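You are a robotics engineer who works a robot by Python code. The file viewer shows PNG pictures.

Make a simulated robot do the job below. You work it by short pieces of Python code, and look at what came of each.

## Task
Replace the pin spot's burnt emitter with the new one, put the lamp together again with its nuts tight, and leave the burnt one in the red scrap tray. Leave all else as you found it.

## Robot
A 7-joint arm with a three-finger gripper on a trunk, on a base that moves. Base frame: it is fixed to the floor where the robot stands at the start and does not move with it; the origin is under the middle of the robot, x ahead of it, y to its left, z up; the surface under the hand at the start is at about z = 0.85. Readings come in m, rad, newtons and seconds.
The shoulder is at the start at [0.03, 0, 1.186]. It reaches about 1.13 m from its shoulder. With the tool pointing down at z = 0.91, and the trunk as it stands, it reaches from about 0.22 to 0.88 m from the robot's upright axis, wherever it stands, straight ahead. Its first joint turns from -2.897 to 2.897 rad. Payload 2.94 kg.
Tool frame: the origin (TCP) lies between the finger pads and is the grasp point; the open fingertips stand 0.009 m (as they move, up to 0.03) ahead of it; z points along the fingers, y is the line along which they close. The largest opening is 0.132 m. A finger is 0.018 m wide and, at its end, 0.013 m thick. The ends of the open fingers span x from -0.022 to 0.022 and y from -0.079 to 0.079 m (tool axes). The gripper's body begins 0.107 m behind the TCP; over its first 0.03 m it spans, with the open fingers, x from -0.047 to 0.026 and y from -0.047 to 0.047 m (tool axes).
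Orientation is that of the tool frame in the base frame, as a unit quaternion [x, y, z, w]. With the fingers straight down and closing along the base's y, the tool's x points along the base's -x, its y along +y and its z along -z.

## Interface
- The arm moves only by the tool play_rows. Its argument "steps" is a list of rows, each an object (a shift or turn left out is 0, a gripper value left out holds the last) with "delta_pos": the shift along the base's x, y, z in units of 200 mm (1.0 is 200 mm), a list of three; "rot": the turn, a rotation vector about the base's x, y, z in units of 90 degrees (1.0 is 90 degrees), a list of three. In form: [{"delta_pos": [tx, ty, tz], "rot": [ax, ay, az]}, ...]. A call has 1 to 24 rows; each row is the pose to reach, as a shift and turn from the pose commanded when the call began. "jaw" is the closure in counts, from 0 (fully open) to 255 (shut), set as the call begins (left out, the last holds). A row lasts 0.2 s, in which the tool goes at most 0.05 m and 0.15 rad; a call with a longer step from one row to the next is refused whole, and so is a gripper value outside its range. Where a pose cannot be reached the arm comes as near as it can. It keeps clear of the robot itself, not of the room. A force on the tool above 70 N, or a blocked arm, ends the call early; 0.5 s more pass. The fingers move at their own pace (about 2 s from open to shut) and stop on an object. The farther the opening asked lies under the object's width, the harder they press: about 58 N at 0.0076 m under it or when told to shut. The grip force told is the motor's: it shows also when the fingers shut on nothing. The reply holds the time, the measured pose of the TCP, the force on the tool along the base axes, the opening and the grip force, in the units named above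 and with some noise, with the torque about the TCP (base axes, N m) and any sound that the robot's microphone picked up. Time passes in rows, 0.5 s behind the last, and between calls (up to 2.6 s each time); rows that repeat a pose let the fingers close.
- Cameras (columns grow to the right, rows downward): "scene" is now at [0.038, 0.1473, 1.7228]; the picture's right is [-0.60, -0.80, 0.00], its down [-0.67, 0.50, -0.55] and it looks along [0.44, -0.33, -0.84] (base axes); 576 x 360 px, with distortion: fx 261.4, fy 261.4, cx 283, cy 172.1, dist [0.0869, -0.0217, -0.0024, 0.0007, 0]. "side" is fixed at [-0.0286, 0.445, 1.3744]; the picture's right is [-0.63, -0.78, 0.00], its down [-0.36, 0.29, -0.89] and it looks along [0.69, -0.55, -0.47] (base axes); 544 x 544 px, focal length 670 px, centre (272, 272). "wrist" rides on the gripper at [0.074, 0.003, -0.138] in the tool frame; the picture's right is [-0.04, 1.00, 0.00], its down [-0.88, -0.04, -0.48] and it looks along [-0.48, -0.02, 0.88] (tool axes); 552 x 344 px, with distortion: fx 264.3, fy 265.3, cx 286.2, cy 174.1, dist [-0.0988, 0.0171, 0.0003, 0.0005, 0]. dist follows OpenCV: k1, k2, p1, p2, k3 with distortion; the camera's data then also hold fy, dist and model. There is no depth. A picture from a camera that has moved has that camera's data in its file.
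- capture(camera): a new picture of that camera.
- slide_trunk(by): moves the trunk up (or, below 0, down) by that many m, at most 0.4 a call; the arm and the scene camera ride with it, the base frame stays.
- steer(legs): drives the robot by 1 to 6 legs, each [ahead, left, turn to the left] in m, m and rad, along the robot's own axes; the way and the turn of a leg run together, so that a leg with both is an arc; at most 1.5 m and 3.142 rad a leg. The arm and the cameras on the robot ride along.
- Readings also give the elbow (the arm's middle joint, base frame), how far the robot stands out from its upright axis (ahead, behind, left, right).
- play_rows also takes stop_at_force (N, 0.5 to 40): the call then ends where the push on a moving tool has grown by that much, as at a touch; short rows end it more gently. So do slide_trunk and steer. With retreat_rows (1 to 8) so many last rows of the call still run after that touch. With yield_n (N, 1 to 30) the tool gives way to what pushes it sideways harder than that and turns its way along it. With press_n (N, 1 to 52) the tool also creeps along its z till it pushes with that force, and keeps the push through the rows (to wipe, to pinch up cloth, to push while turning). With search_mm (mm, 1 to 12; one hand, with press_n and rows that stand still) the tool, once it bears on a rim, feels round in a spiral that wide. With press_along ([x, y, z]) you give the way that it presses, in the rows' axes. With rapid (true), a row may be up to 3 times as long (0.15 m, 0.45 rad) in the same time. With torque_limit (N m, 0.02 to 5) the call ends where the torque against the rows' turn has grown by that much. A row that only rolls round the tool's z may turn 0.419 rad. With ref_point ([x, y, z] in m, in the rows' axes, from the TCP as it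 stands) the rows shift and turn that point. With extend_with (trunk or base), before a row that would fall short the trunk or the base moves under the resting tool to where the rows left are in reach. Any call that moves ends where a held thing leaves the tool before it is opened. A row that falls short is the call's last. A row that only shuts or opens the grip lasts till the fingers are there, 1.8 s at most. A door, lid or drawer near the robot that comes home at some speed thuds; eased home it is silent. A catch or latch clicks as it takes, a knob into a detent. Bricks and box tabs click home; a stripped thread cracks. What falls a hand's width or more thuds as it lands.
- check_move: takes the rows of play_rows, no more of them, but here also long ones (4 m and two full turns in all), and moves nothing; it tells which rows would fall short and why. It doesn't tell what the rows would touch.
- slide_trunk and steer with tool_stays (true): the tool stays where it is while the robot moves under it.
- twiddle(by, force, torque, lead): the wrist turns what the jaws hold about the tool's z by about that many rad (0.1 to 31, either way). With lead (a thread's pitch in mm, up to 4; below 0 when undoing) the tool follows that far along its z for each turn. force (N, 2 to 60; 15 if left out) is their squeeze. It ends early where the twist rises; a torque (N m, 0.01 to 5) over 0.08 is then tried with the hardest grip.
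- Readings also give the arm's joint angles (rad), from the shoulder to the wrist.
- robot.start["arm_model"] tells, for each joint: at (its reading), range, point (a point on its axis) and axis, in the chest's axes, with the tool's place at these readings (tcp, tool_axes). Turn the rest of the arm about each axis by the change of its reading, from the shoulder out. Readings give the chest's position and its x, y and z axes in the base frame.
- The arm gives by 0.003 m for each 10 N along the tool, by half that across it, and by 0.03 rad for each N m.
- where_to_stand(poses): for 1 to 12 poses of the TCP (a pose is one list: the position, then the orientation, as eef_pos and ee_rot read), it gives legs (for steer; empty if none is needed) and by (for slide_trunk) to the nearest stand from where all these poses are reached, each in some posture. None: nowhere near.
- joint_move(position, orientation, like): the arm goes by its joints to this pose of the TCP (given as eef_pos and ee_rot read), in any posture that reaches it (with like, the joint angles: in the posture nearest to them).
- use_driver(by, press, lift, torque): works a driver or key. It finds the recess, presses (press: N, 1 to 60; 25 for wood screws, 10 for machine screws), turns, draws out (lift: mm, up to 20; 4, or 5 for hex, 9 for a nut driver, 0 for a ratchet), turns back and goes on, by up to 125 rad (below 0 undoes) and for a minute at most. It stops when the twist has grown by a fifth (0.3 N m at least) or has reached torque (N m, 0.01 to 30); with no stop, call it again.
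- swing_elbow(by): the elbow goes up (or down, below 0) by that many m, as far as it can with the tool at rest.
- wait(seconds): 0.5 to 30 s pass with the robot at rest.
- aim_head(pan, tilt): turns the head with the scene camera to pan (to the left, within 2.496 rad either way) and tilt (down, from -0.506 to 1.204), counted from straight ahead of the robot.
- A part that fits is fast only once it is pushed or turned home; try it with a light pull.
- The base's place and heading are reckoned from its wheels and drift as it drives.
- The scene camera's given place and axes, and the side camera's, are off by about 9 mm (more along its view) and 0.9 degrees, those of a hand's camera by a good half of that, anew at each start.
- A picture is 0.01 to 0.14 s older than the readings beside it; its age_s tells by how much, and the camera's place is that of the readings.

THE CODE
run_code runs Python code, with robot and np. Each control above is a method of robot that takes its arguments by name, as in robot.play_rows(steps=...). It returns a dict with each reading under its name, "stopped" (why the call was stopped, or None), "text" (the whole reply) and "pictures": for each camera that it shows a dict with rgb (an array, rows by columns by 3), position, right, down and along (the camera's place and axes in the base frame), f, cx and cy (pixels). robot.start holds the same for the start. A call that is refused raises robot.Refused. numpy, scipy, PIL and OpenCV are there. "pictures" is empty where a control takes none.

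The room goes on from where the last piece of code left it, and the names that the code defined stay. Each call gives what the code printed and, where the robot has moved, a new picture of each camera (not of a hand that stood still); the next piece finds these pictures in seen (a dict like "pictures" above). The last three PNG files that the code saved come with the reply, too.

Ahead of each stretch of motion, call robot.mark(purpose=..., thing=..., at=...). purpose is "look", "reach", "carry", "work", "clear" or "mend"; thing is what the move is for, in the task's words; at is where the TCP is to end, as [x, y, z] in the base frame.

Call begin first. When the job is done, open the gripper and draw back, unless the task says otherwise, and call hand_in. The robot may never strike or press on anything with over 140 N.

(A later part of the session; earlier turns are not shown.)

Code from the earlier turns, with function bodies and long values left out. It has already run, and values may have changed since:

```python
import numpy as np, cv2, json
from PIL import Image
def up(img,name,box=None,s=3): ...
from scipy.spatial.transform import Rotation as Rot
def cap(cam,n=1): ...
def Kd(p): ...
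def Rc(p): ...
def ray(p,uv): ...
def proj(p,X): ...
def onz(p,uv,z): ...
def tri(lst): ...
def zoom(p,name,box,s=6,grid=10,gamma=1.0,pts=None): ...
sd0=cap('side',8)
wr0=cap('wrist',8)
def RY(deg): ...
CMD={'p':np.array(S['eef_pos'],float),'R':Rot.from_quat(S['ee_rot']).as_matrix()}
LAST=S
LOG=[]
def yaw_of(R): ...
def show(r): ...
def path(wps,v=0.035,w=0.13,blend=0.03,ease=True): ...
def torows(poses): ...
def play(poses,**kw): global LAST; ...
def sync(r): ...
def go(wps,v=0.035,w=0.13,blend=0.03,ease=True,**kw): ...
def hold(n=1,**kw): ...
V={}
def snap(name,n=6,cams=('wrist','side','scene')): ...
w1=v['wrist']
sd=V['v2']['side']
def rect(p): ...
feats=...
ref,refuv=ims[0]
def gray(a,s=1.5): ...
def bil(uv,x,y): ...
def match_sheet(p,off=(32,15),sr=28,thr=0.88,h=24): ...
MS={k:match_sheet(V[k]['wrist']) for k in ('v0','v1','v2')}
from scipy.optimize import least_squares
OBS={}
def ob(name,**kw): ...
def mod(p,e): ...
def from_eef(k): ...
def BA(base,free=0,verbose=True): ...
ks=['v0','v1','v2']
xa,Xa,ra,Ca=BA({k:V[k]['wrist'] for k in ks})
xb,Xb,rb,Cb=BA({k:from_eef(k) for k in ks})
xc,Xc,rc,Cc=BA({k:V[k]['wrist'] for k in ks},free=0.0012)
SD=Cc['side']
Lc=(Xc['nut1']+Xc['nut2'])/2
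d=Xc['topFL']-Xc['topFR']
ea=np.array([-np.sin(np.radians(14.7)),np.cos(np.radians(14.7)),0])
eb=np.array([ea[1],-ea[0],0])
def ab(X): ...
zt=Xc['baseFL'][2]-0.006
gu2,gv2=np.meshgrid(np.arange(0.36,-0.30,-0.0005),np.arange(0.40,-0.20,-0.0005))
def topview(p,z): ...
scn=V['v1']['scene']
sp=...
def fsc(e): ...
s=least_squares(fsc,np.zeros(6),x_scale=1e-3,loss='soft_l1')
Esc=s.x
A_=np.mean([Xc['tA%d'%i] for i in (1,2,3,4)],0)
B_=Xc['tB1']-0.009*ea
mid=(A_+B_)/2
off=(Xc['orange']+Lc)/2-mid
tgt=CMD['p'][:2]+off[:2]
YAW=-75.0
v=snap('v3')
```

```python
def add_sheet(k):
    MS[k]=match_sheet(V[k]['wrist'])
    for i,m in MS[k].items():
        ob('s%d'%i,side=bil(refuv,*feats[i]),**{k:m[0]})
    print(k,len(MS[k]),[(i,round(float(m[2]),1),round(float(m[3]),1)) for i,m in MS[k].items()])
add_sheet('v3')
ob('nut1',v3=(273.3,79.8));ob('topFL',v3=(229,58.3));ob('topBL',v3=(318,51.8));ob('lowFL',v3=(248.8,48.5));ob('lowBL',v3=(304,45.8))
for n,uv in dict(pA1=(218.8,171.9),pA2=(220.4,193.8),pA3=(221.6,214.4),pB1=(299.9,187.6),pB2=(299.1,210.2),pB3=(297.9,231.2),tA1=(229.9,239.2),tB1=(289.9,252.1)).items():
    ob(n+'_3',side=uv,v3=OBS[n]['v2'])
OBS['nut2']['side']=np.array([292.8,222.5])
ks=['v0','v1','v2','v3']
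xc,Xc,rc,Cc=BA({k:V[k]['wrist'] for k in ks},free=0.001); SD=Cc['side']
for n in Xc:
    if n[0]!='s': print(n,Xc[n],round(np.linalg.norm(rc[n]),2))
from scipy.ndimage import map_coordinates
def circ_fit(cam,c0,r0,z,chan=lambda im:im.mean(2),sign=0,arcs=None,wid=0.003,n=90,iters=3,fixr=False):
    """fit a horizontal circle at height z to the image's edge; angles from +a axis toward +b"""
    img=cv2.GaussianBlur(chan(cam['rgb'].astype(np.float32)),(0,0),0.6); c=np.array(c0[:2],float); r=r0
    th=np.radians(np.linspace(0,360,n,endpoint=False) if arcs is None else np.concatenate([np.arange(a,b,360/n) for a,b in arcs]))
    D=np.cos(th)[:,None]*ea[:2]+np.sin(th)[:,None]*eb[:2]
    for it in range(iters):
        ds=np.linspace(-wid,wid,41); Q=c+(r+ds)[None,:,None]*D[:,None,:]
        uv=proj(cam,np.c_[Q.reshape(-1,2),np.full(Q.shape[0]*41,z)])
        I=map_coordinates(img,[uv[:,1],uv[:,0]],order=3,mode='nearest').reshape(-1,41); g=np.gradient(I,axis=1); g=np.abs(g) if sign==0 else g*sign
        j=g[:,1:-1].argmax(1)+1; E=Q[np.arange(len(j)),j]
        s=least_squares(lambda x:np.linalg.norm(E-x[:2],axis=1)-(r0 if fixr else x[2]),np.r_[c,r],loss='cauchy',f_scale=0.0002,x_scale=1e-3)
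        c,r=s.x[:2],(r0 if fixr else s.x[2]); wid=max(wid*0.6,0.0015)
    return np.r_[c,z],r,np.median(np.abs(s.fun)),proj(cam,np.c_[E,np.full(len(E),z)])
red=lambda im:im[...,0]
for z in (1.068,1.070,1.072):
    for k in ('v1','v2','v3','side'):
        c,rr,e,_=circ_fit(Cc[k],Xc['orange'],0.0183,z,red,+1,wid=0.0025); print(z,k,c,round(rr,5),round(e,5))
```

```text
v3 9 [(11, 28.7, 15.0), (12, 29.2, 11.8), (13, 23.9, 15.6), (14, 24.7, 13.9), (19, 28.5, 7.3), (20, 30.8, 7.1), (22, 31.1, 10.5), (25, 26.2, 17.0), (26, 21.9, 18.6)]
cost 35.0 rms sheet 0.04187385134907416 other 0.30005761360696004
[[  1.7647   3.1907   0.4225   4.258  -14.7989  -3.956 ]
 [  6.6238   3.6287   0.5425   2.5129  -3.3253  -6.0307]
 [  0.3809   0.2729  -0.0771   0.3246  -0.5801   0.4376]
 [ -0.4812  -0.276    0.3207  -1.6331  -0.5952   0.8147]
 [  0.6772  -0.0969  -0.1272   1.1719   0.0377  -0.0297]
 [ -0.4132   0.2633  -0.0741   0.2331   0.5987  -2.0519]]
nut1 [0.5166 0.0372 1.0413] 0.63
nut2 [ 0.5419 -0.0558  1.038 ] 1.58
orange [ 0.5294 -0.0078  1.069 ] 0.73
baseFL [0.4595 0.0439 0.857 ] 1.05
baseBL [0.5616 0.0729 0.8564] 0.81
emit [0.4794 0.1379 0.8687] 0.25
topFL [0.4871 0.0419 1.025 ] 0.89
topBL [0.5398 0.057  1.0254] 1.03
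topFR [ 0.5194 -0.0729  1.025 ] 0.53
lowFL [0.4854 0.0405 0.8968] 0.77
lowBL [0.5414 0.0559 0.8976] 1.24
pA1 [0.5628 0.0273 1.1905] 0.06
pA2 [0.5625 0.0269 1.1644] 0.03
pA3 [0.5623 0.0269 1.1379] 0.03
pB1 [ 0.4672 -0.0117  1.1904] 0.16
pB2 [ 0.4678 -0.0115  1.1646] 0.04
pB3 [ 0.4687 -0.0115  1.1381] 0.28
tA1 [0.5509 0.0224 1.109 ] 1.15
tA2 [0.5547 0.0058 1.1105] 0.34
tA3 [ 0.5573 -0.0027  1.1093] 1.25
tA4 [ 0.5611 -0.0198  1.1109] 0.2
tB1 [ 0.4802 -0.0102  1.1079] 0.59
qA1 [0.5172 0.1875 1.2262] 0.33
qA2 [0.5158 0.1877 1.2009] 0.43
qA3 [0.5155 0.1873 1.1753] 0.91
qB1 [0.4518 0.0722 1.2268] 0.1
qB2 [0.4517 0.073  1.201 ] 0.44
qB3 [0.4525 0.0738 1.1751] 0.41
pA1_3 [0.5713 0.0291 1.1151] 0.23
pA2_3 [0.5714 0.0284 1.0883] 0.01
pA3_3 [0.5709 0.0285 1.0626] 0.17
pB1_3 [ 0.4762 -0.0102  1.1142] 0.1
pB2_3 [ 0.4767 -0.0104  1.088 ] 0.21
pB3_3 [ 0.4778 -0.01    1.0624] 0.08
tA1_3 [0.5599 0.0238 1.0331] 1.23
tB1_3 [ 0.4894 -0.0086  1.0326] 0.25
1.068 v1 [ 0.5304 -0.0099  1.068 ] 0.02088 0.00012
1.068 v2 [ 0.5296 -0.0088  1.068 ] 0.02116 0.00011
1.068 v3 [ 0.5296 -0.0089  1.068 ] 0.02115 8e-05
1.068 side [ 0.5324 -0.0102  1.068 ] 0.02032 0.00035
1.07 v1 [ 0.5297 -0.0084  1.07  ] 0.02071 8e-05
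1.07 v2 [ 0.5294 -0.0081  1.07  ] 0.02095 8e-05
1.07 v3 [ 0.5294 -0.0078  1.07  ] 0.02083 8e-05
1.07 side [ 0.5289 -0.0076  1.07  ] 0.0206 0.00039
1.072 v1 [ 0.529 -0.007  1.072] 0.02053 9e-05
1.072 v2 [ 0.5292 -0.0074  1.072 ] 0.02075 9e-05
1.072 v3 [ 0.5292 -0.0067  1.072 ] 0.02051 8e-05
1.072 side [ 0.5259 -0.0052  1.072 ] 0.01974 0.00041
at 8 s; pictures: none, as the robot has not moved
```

```python
robot.mark(purpose='reach',thing='green ring with orange cap',at=[0.5305,-0.006,1.061])
p=CMD['p']-0.001*ea+0.0005*eb
r=play([(p,CMD['R'])]*4,jaw=158)
v=snap('v4')
print(CMD['p'],v['wrist']['position'])
zoom(v['wrist'],'a.png',(120,40,440,300),4,10,0.65); zoom(v['side'],'b.png',(195,50,345,300),5,10,0.65)
```

```text
t 10.1 pos [ 0.5317 -0.0048  1.0593] err mm [-0.9 -1.2  0.3] yaw -75.1 tilt [-0.0012 -0.0016] F [-2.5, 0.2, -0.8] T [0.01, -0.04, 0.06] gap 0.0556 gf 33.0 stopped None
  | mean force: [-0.54, 0.12, 0.13]
  | joints allow a turn about the tool's z of: [1.571, -4.189]
[ 0.5326 -0.0036  1.059 ] [0.5152 0.0651 1.1966]
at 10 s; pictures: scene, wrist, side, a.png, b.png
```

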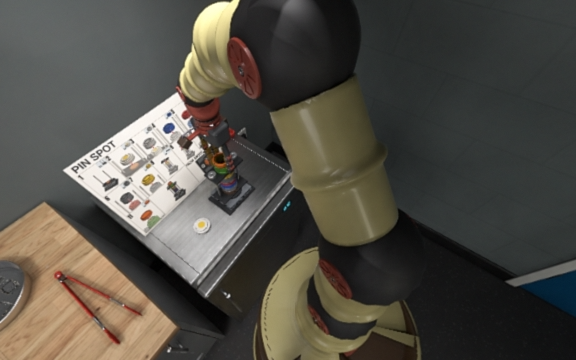

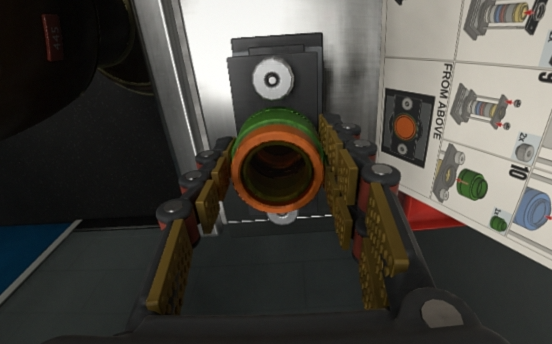

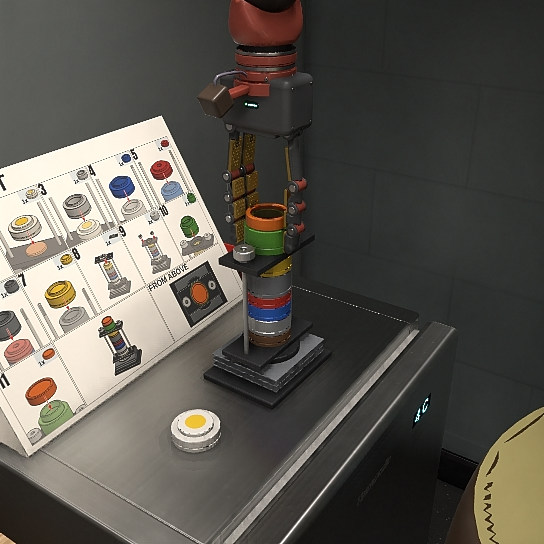

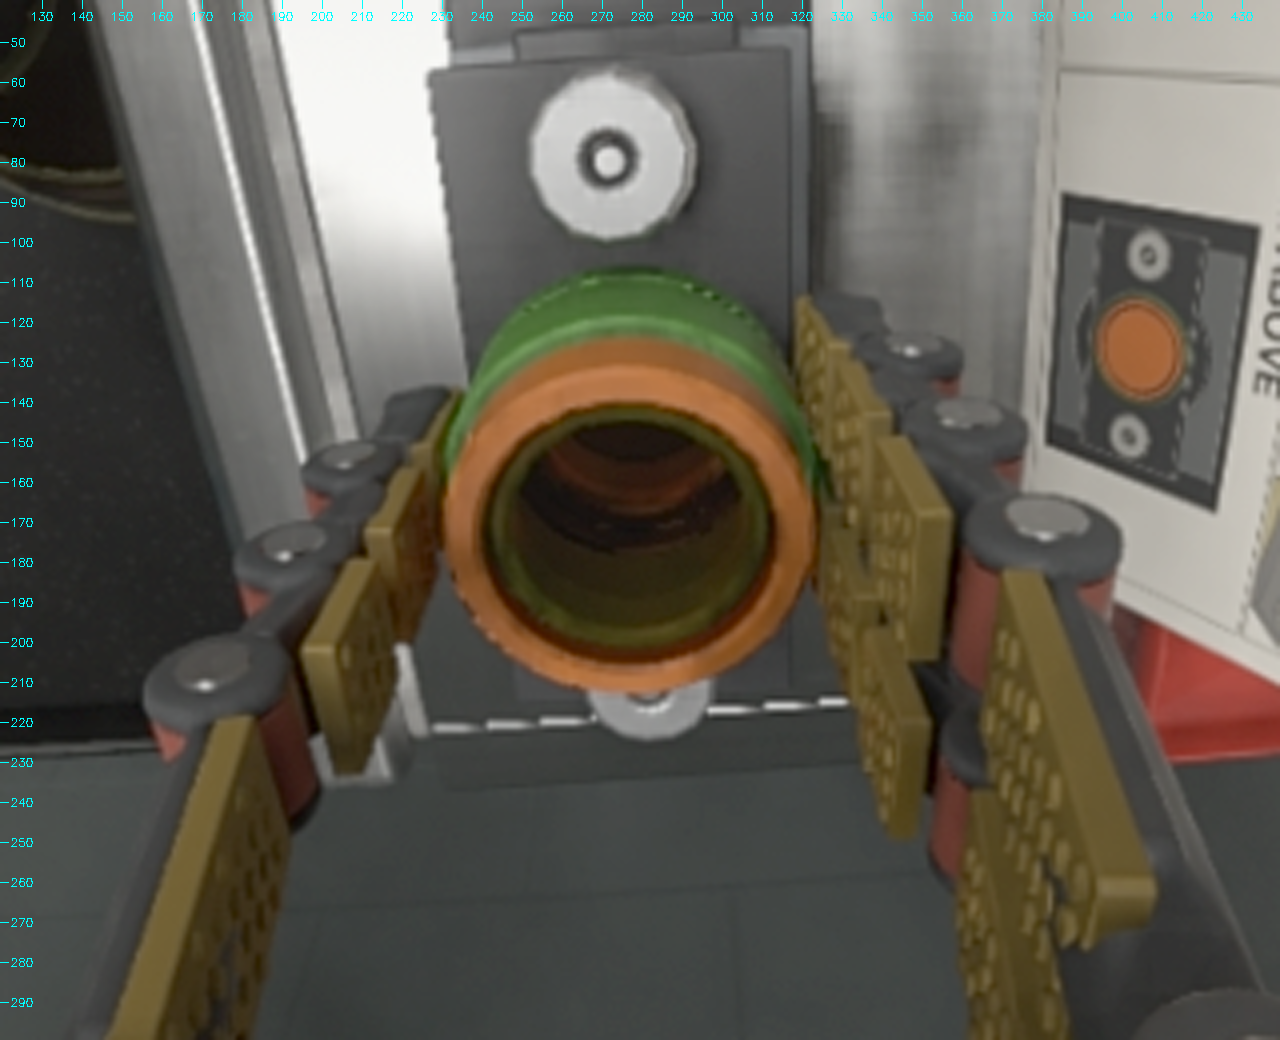

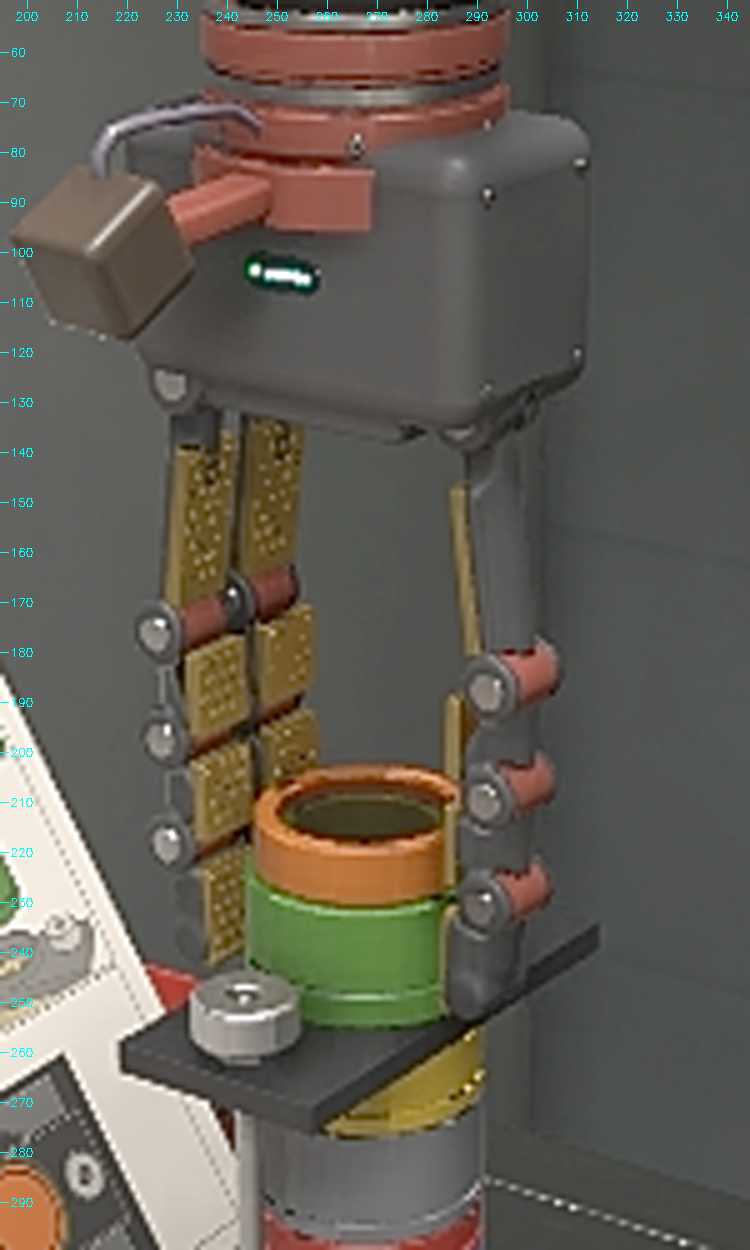

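```python
def line(dp,step=0.002):
    dp=np.array(dp,float); n=max(1,int(np.ceil(np.linalg.norm(dp)/step-1e-6)))
    return [(CMD['p']+dp*(i+1)/n,CMD['R'].copy()) for i in range(n)]
PICK={'green':(CMD['p'].copy(),dict(LAST),V['v4']['wrist'])}
L0=CMD['p'].copy(); L0[2]=0
def AB(a,b,z): return L0+a*ea+b*eb+np.array([0,0,z])
robot.mark(purpose='carry',thing='green ring with orange cap',at=[float(x) for x in AB(0.22,0.04,0.885)])
r=play(line([0,0,0.015],0.005),stop_at_force=15)
v=snap('v5')
zoom(v['side'],'b.png',(195,150,345,300),6,10,0.65)
```

```text
t 11.3 pos [ 0.5315 -0.0043  1.0743] err mm [-1.1 -0.7  0.3] yaw -75.1 tilt [-0.0012 -0.0016] F [-0.2, -0.3, -0.7] T [-0.03, -0.02, 0.01] gap 0.0556 gf 33.5 stopped None
  | joints allow a turn about the tool's z of: [1.571, -4.189]
  | heard: pop
at 11 s; pictures: scene, wrist, side, b.png
```

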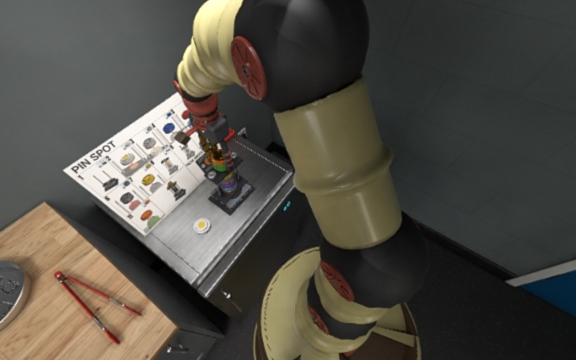

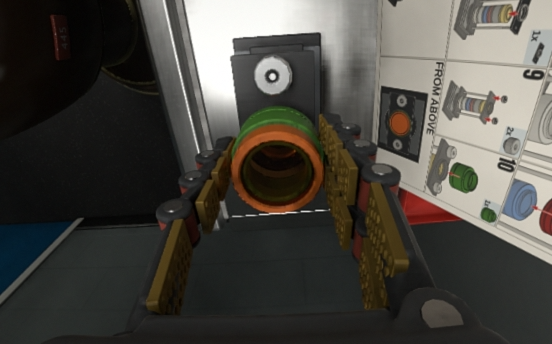

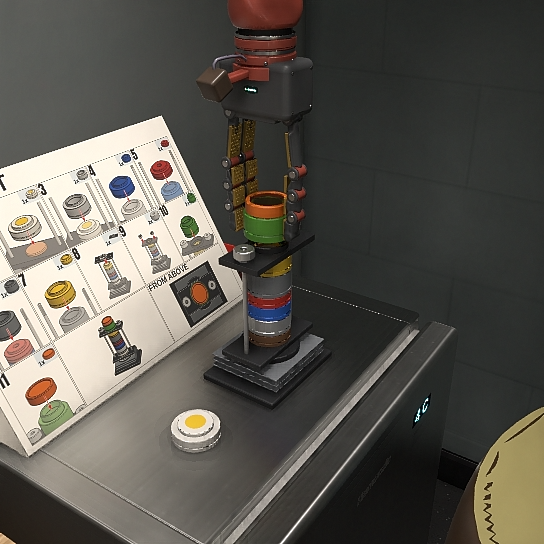

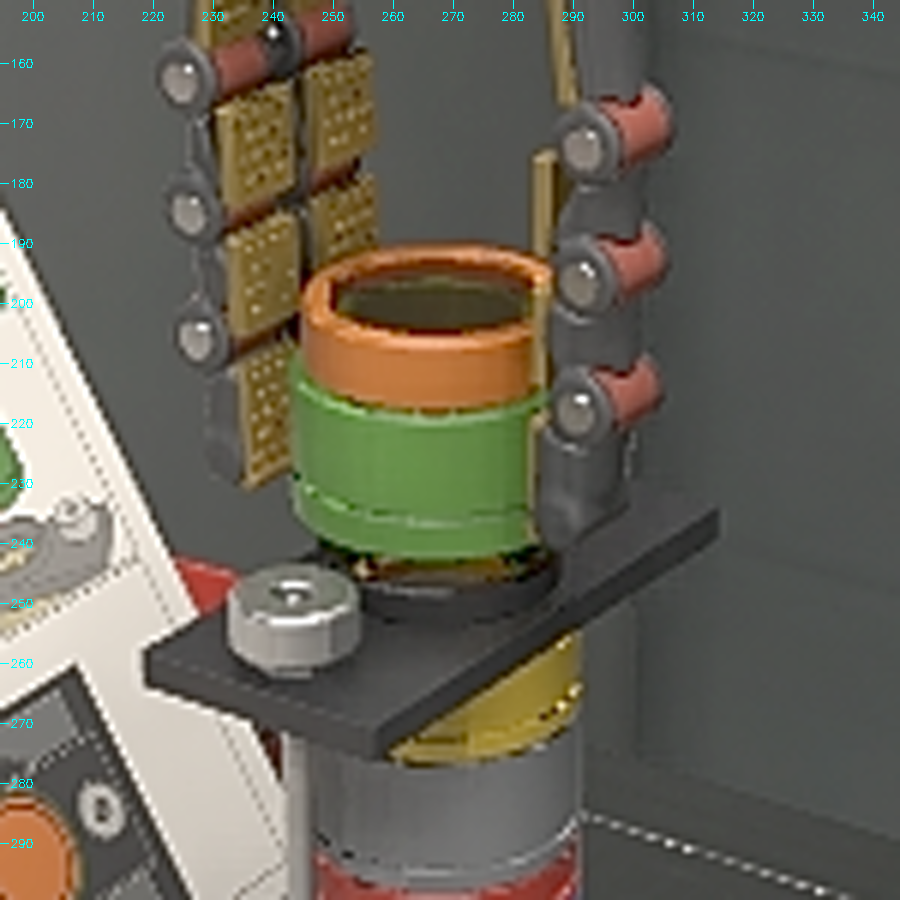

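```python
PG=AB(0.22,0.04,0.8845)
r=go([(AB(0,0,1.105),None),(AB(0.22,0.04,1.105),None),(PG+[0,0,0.012],None)],v=0.04,blend=0.05)
v=snap('v6')
print(v['wrist']['position'])
zoom(v['side'],'b.png',(20,280,250,480),5,10,0.8)
```

```text
t 14.4 pos [0.5126 0.219  0.8986] err mm [-2.9 -0.4  2.1] yaw -75.1 tilt [-0.0012 -0.0016] F [-0.4, 1.0, -0.8] T [0.0, 0.01, -0.01] gap 0.0556 gf 33.2 stopped None
  | joints allow a turn about the tool's z of: [1.222, -4.712]
[0.4974 0.288  1.0351]
at 14 s; pictures: scene, wrist, side, b.png
```

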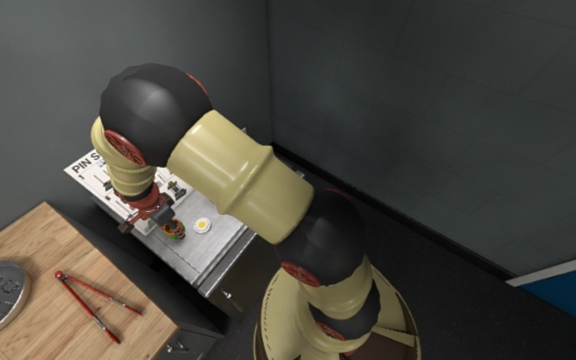

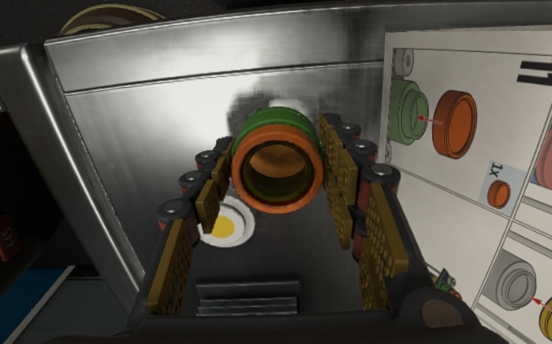

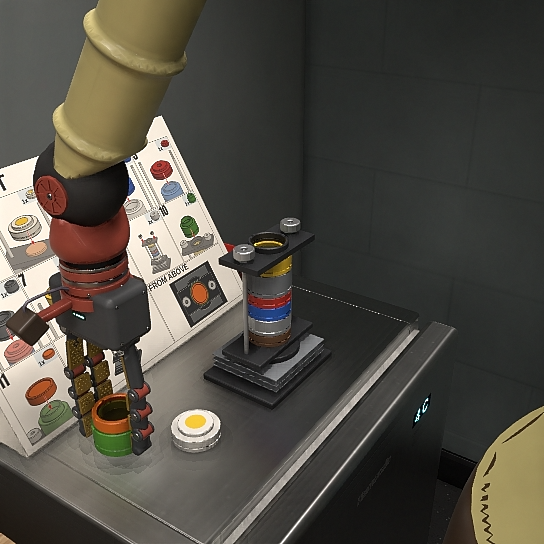

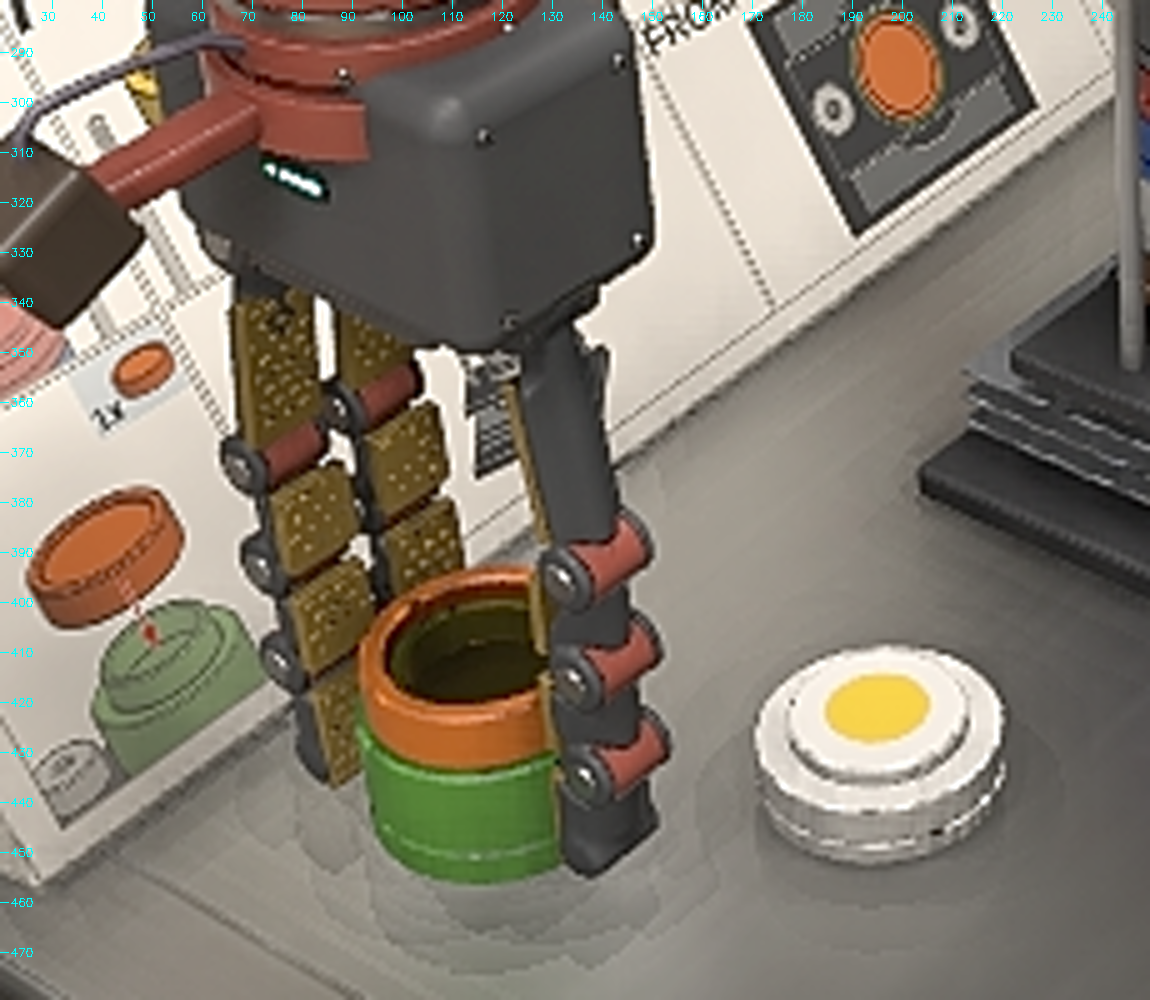

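```python
cmd_before=CMD['p'].copy()
r=play(line([0,0,-0.022],0.002),stop_at_force=3)
print(r['text'])
v=snap('v7',3)
print(v['wrist']['position'])
```

```text
t 16.9 pos [0.5138 0.2177 0.8831] err mm [-1.7 -1.7  8.6] yaw -75.1 tilt [-0.0012 -0.0016] F [0.9, 1.1, 0.0] T [0.01, -0.02, -0.03] gap 0.0556 gf 33.6 stopped stopped in row 10: the force on the tool changed by as much as was asked; the commanded pose now lies on the row's line, as far along as the tool got
  | joints allow a turn about the tool's z of: [1.222, -4.712]
  | stopped in row 10: the force on the tool changed by as much as was asked; the commanded pose now lies on the row's line, as far along as the tool got
time: 16.9
eef_pos: [0.5138, 0.2177, 0.8831]
ee_rot: [0.61, 0.793, -0.001, 0.0]
ft_force: [0.9, 1.1, 0.0]
wrist_torque: [0.01, -0.02, -0.03]
finger_gap: 0.0556
gripper_force: 33.6
joint angles: [-0.422, 0.351, 0.604, 1.665, -0.002, 0.518, 1.737]
elbow: [0.2913, 0.1148, 1.4928]
joints allow a turn about the tool's z of: [1.222, -4.712]
trunk travel left (down, up): [-0.25, 0.29]
robot x, y, heading: [-0.0006, -0.0035, -0.001]
stands out: [0.578, 0.27, 0.313, 0.27]
chest position: [0.0055, 0.0036, 1.1853]
chest axes: [[1.0, 0.0, -0.0045], [0.0, 1.0, -0.0027], [0.0045, 0.0027, 1.0]]
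head pan, tilt: [-0.648, 0.988]
stopped in row 10: the force on the tool changed by as much as was asked; the commanded pose now lies on the row's line, as far along as the tool got
[0.4976 0.2885 1.0207]
at 17 s; pictures: scene, wrist, side
```

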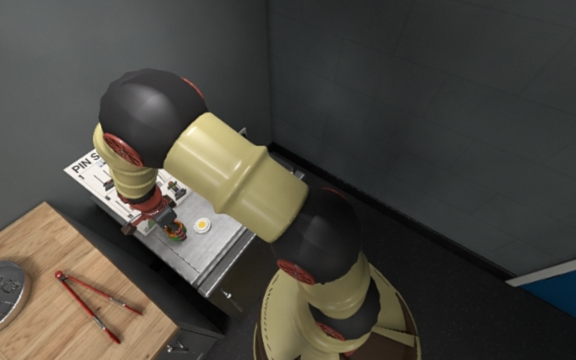

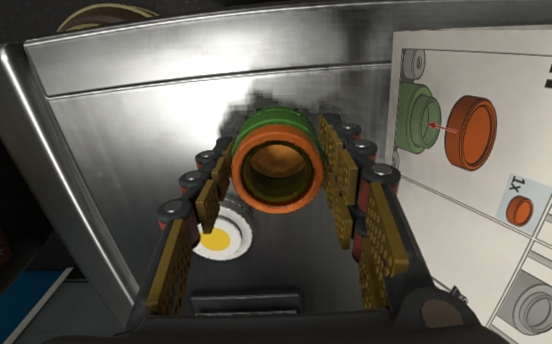

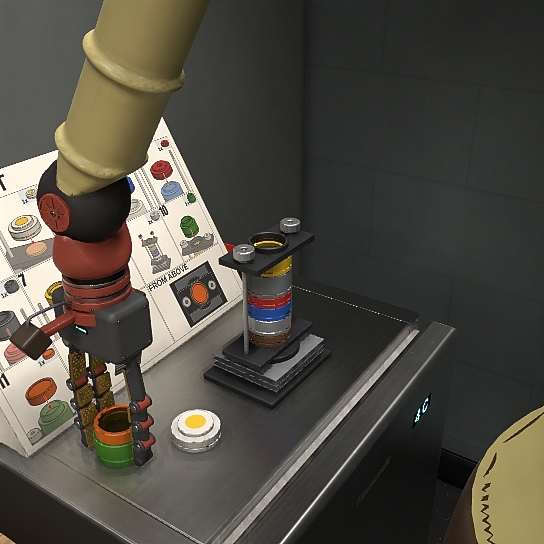

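```python
BIAS=np.array([-0.0015,-0.0012,0.001])
CMD['p']=np.r_[cmd_before[:2],0.8821]; CMD['R']=RY(YAW)
def play(poses,**kw):
    global LAST
    while poses:
        ch,poses=poses[:24],poses[24:]
        p0=CMD['p'].copy(); R0_=CMD['R'].copy()
        r=robot.play_rows(steps=torows(ch),**kw); LAST=r
        if r['stopped'] or 'press_n' in kw:
            q=np.array(r['eef_pos'])-BIAS; best=(1e9,None,None); prev=p0
            for p,R in ch:
                d=p-prev; t=np.clip((q-prev)@d/max(d@d,1e-12),0,1); c=prev+t*d
                if np.linalg.norm(c-q)<best[0]: best=(np.linalg.norm(c-q),c,R)
                prev=p
            CMD['p'],CMD['R']=(best[1].copy() if best[0]<0.004 and 'press_n' not in kw else q),best[2].copy()
        else: CMD['p'],CMD['R']=ch[-1][0].copy(),ch[-1][1].copy()
        LOG.append((CMD['p'].copy(),CMD['R'].copy(),{k:v for k,v in r.items() if k!='pictures'}))
        show(r)
        if r['stopped']: break
    return r
PLACE={'green':(CMD['p'].copy(),dict(LAST),V['v7']['wrist'])}
s7=cap('side',10); 
def sidecam(p): q=dict(SD); q['rgb']=p['rgb']; return q
def circle_pts(c,r,n=72):
    th=np.linspace(0,2*np.pi,n,endpoint=False); return np.array(c)+r*(np.cos(th)[:,None]*ea+np.sin(th)[:,None]*eb)
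C0=np.array([0.5294,-0.008,0]); Z=np.array([0,0,1.])
N1=Xc['nut1']*[1,1,0]; N2=2*C0-N1
P_=np.vstack([circle_pts(C0+1.031*Z,0.0215,36),circle_pts(N1+1.0413*Z,0.0115,18),circle_pts(N1+1.030*Z,0.0115,18),circle_pts(N2+1.0413*Z,0.0115,18)])
zoom(s7,'a.png',(212,208,322,282),12,5,0.55,proj(SD,P_))
zoom(s7,'b.png',(212,208,322,282),12,5,0.55)
```

```text
at 17 s; pictures: a.png, b.png
```

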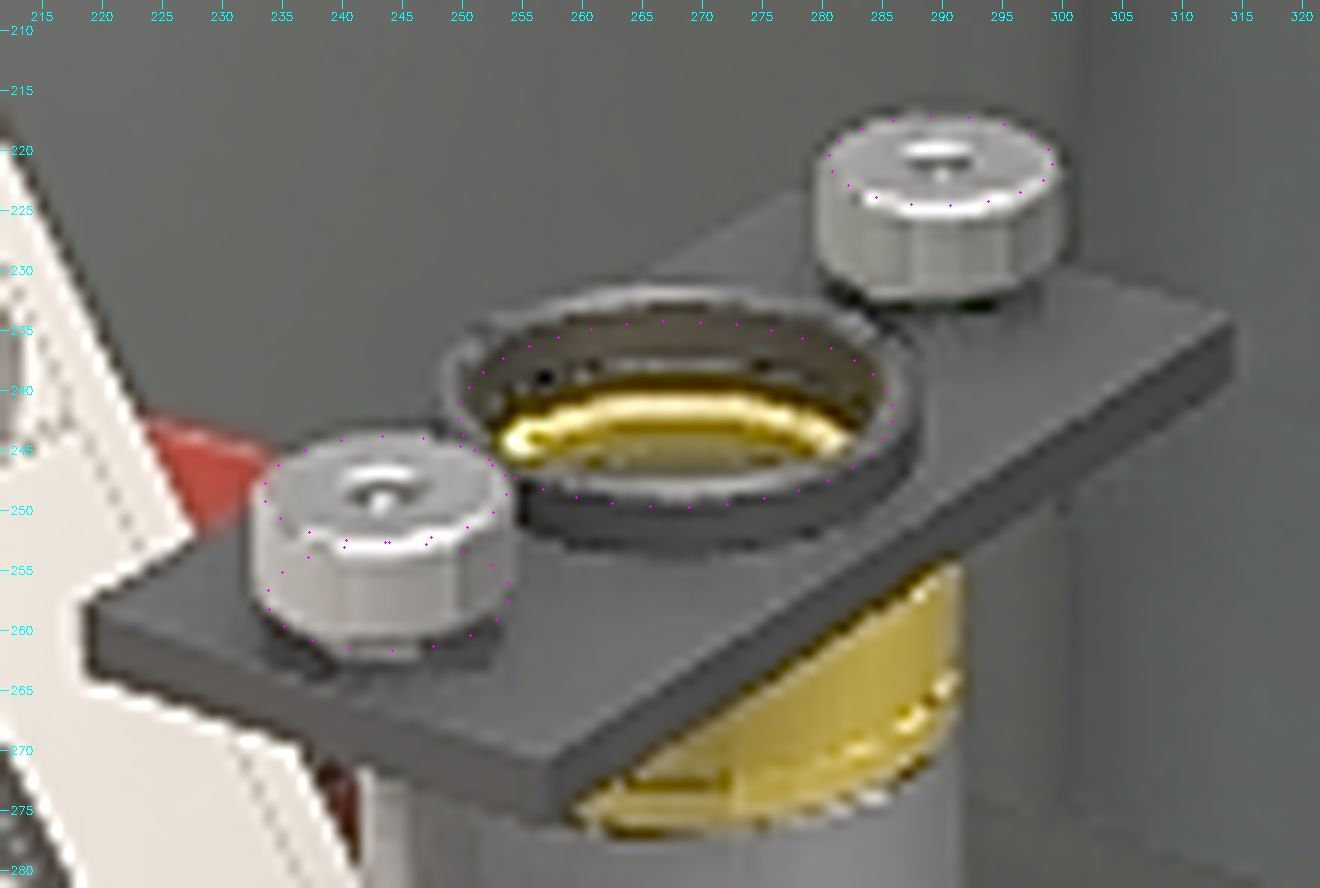

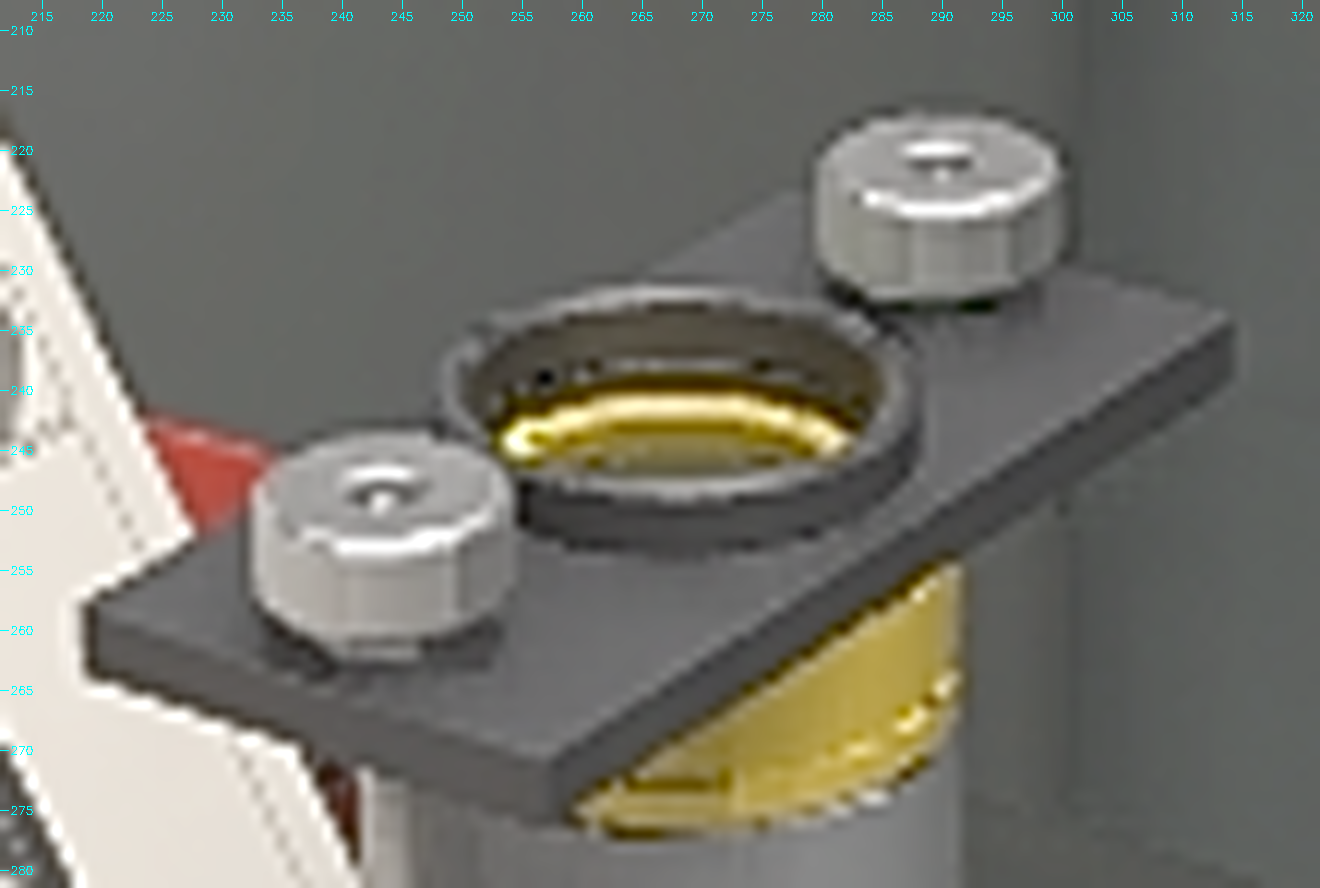

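```python
OBS['nut2']['side']=np.array([289.8,221.0])
ob('orange',side=proj(SD,[0.5294,-0.008,1.0698])[0]); del OBS['orange']
for k in ('v6','v7'):
    MS[k]=match_sheet(V[k]['wrist'],off=(42,8),sr=30,thr=0.9)
    for i,m in MS[k].items(): ob('s%d'%i,side=bil(refuv,*feats[i]),**{k:m[0]})
    print(k,[(i,round(float(m[1]),2),round(float(m[2]),1),round(float(m[3]),1)) for i,m in MS[k].items()])
add_sheet('v5')
ob('nut1',v5=tuple(np.array([272.3,75.7])))
def blob(p,uv,r,fn):
    x,y=int(uv[0]),int(uv[1]); im=p['rgb'][y-r:y+r+1,x-r:x+r+1].astype(float); w=fn(im); yy,xx=np.mgrid[y-r:y+r+1,x-r:x+r+1]
    return np.array([(w*xx).sum(),(w*yy).sum()])/w.sum()
yel=lambda im:np.clip(((im[...,0]+im[...,1])/2-im[...,2]-30)/50,0,1)
for k,p,uv,r_ in (('v0',wr0,(224,85),14),('v1',w1,(282,65),14),('side',sd0,(196,422),14)):
    OBS['emit'][k]=blob(p,uv,r_,yel); print(k,OBS['emit'][k])
del OBS['nut1']['v5']
ks=['v0','v1','v2','v3','v5','v6','v7']
xc,Xc,rc,Cc=BA({k:V[k]['wrist'] for k in ks},free=0.0008); SD=Cc['side']
for n in ('nut1','nut2','emit','topFL','topBL','topFR','lowFL','lowBL','baseFL','baseBL'): print(n,Xc[n],round(np.linalg.norm(rc[n]),2))
EW=xc[:6]
def wc(p): return mod(p,EW)
Rct=Rot.from_matrix([Rc(wc(V[k]['wrist']))@Rot.from_quat(V[k]['r']['ee_rot']).as_matrix() for k in V]).mean().as_matrix()
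print(Rct)
def intool(k,X): return Rct.T@Rc(Cc[k])@(X-Cc[k]['position'])
for n in ('pA1','pA2','pA3','pB1','pB2','pB3','tA1','tA2','tA3','tA4','tB1'): print(n,intool('v2',Xc[n]), intool('v3',Xc[n+'_3']) if n+'_3' in Xc else '')
for n in ('qA1','qA2','qA3','qB1','qB2','qB3'): print(n,intool('v1',Xc[n]))
for z in (1.0835,1.0848,1.086):
    c,rr,e,_=circ_fit(Cc['v5'],Xc['nut1']/2+Xc['nut2']/2,0.0208,z,red,+1,wid=0.003); print(intool('v5',c),rr)
for k in ('v2','v3'): print(k,circ_fit(Cc[k],C0,0.0208,1.07,red,+1)[:3])
```

```text
v6 []
v7 []
v5 11 [(6, 23.2, 19.4), (11, 28.4, 14.4), (12, 28.9, 11.7), (13, 24.4, 15.2), (14, 25.3, 13.8), (19, 28.3, 7.9), (20, 30.3, 7.4), (21, 26.0, 8.4), (22, 30.4, 10.2), (25, 26.3, 16.3), (26, 22.7, 18.1)]
v0 [224.0841  85.4421]
v1 [282.0667  65.3532]
side [195.0101 421.1306]
cost 32.2 rms sheet 0.04142537402534521 other 0.2770158369044535
[[  2.242    3.3105   0.3936   4.4758 -14.6837  -3.8928]
 [  6.256    3.8677   0.4753   1.9552  -3.3518  -5.9123]
 [  0.3151   0.3231  -0.053    0.3856  -0.3335   0.3204]
 [ -0.5294  -0.4534   0.248   -1.623   -0.5712   0.557 ]
 [  0.6695  -0.2345  -0.191    0.4337   0.1228   0.3677]
 [ -0.5329   0.0728  -0.3073  -0.0706   0.5897  -1.5934]
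 [  0.1599   0.3879   0.3311   0.6653  -0.1418  -0.2495]
 [  0.       0.       0.       0.       0.       0.    ]
 [  0.       0.       0.       0.       0.       0.    ]]
nut1 [0.5169 0.0375 1.0414] 0.56
nut2 [ 0.5422 -0.0527  1.0415] 0.12
emit [0.4798 0.1386 0.8701] 0.26
topFL [0.4874 0.0422 1.0251] 0.89
topBL [0.5401 0.0573 1.0255] 1.11
topFR [ 0.5197 -0.0726  1.0251] 0.63
lowFL [0.4856 0.0408 0.897 ] 0.81
lowBL [0.5416 0.0562 0.8979] 1.25
baseFL [0.4597 0.0442 0.8573] 1.1
baseBL [0.5618 0.0733 0.8567] 0.83
[[-0.0392  0.9991 -0.0142]
 [-0.8765 -0.0412 -0.4796]
 [-0.4797 -0.0064  0.8774]]
pA1 [-0.0468  0.0449  0.0849] [-0.0465  0.0446  0.0844]
pA2 [-0.0471  0.0445  0.1111] [-0.0471  0.0445  0.1112]
pA3 [-0.0471  0.0444  0.1376] [-0.0469  0.0441  0.1369]
pB1 [-0.0603 -0.0574  0.0852] [-0.0603 -0.0573  0.0852]
pB2 [-0.0603 -0.0567  0.111 ] [-0.0605 -0.0569  0.1115]
pB3 [-0.0605 -0.0559  0.1375] [-0.0603 -0.0557  0.137 ]
tA1 [-0.0486  0.0322  0.1665] [-0.0485  0.0322  0.1663]
tA2 [-0.0656  0.0316  0.165 ] 
tA3 [-0.0744  0.0321  0.1662] 
tA4 [-0.0919  0.0313  0.1646] 
tB1 [-0.0621 -0.0444  0.1676] [-0.0619 -0.0443  0.1668]
qA1 [-0.0484  0.0609  0.0797]
qA2 [-0.0472  0.0602  0.1049]
qA3 [-0.0472  0.0596  0.1306]
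qB1 [-0.0605 -0.071   0.0787]
qB2 [-0.0599 -0.0705  0.1045]
qB3 [-0.0602 -0.0695  0.1305]
[-0.0719 -0.0064  0.131 ] 0.021242790930926313
[-0.0712 -0.0063  0.1297] 0.02102655243339598
[-0.0706 -0.0062  0.1285] 0.02082856352905338
v2 (array([ 0.5298, -0.0078,  1.07  ]), np.float64(0.020952898144282552), np.float64(8.764462659208681e-05))
v3 (array([ 0.5297, -0.0076,  1.07  ]), np.float64(0.020864355811578247), np.float64(8.191790956028032e-05))
at 17 s; pictures: none, as the robot has not moved
```

```python
TIP=np.array([-0.0706,-0.0060,0.166])
def tip_of(p): c=wc(p); return c['position']+Rc(c).T@Rct@TIP
def tip_now(): return tip_of(robot.capture(camera='wrist')['pictures']['wrist'])
def Rtool(p): return Rc(wc(p)).T@Rct
for k in V:
    t=tip_of(V[k]['wrist']); print(k,t,'-cmd',(t-V[k]['cmd'][0])*1e3,'-read',(t-V[k]['r']['eef_pos'])*1e3, round(yaw_of(Rtool(V[k]['wrist'])),2),Rtool(V[k]['wrist'])[:2,2])
N1=Xc['nut1'].copy();N2=Xc['nut2'].copy();C0=(N1+N2)/2*[1,1,0]
robot.mark(purpose='clear',thing='green ring with orange cap',at=[0.514,0.218,0.95])
r=hold(2,jaw=118)
```

```text
v0 [0.4897 0.2133 1.0704] -cmd [ -1.1228  -2.7574 -27.365 ] -read [ -1.1228  -2.7574 -27.365 ] -0.06 [-0.0013 -0.0005]
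v1 [0.4982 0.1205 1.1404] -cmd [ -1.8441  -4.5295 -24.622 ] -read [  1.3559  -3.9295 -28.022 ] -34.82 [0.0018 0.0012]
v2 [ 0.5193 -0.0087  1.1096] -cmd [ -2.6881  -5.747  -25.4288] -read [  0.0119  -3.147  -27.9288] -75.28 [-0.0005  0.0007]
v3 [ 0.5295 -0.007   1.0334] -cmd [ -2.4188  -4.2395 -25.6443] -read [ -0.343   -1.8737 -27.4443] -75.11 [ 0.0009 -0.0016]
v4 [ 0.5299 -0.0072  1.0318] -cmd [ -2.736   -3.5879 -27.2431] -read [ -1.8228  -2.3625 -27.5431] -75.23 [-0.0023  0.0005]
v5 [ 0.5301 -0.0066  1.0485] -cmd [ -2.5381  -3.0511 -25.4747] -read [ -1.425   -2.3257 -25.7747] -75.17 [-0.0021 -0.0018]
v6 [0.5124 0.2153 0.8705] -cmd [ -3.1247  -4.0733 -26.0264] -read [ -0.2476  -3.6987 -28.1264] -75.17 [-0.001  -0.0022]
v7 [0.5127 0.2157 0.8561] -cmd [ -1.0853  -2.0247 -26.9559] -read [ -1.0853  -2.0247 -26.9559] -75.05 [-0.001  -0.0032]
t 18.1 pos [0.5141 0.2178 0.8834] err mm [-1.4 -1.6  1.3] yaw -75.0 tilt [-0.0021 -0.006 ] F [0.4, 0.0, 0.0] T [-0.01, -0.01, 0.0] gap 0.0713 gf 0.1 stopped None
  | mean force: [-0.25, 0.09, -0.16]
  | joints allow a turn about the tool's z of: [1.222, -4.712]
at 18 s; pictures: scene, wrist, side
```

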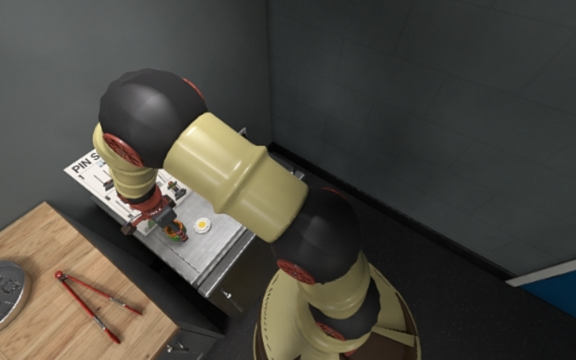

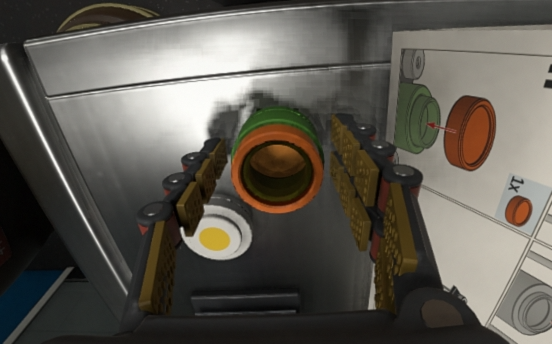

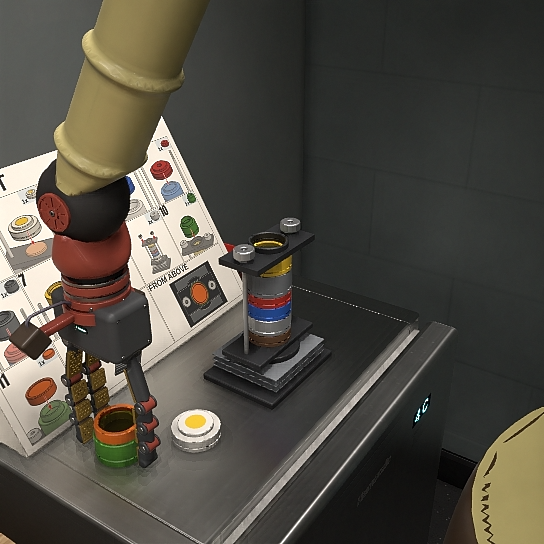

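```python
OFF=np.array([-0.0026,-0.004,-0.026])
def cmd_for(tip): return np.array(tip,float)-OFF
snap('v8',4,('wrist','side'))
t1=cmd_for([N1[0],N1[1],1.035])
robot.mark(purpose='reach',thing='near nut',at=[float(x) for x in t1])
r=go([(CMD['p']+[0,0,0.10],None),(AB(0.15,0.02,1.10),None),(np.r_[t1[:2],1.10],None),(t1+[0,0,0.022],None)],v=0.04,blend=0.04)
v=snap('v9'); print(tip_of(v['wrist']))
W=wc(v['wrist'])
c,rr,e,E=circ_fit(W,N1,0.0118,1.0405,sign=-1,wid=0.003); print(c,rr,e)
c2,rr,e,E2=circ_fit(W,N1,0.0035,1.0414,sign=+1,wid=0.0015); print(c2,rr,e)
zoom(v['wrist'],'a.png',(190,60,380,260),6,10,0.65,np.vstack([E,E2]))
```

```text
t 20.9 pos [0.5171 0.0409 1.0818] err mm [-2.4 -0.6 -1.2] yaw -75.0 tilt [-0.0024 -0.0032] F [-0.1, -0.1, 0.8] T [-0.07, -0.02, -0.01] gap 0.0707 gf 0.0 stopped None
  | joints allow a turn about the tool's z of: [1.571, -4.363]
[0.5171 0.0377 1.0535]
[0.5173 0.0375 1.0405] 0.011276939637168845 0.0001606194331047802
[0.5172 0.0378 1.0414] 0.004201813224371992 7.567471414341581e-05
at 21 s; pictures: scene, wrist, side, a.png
```

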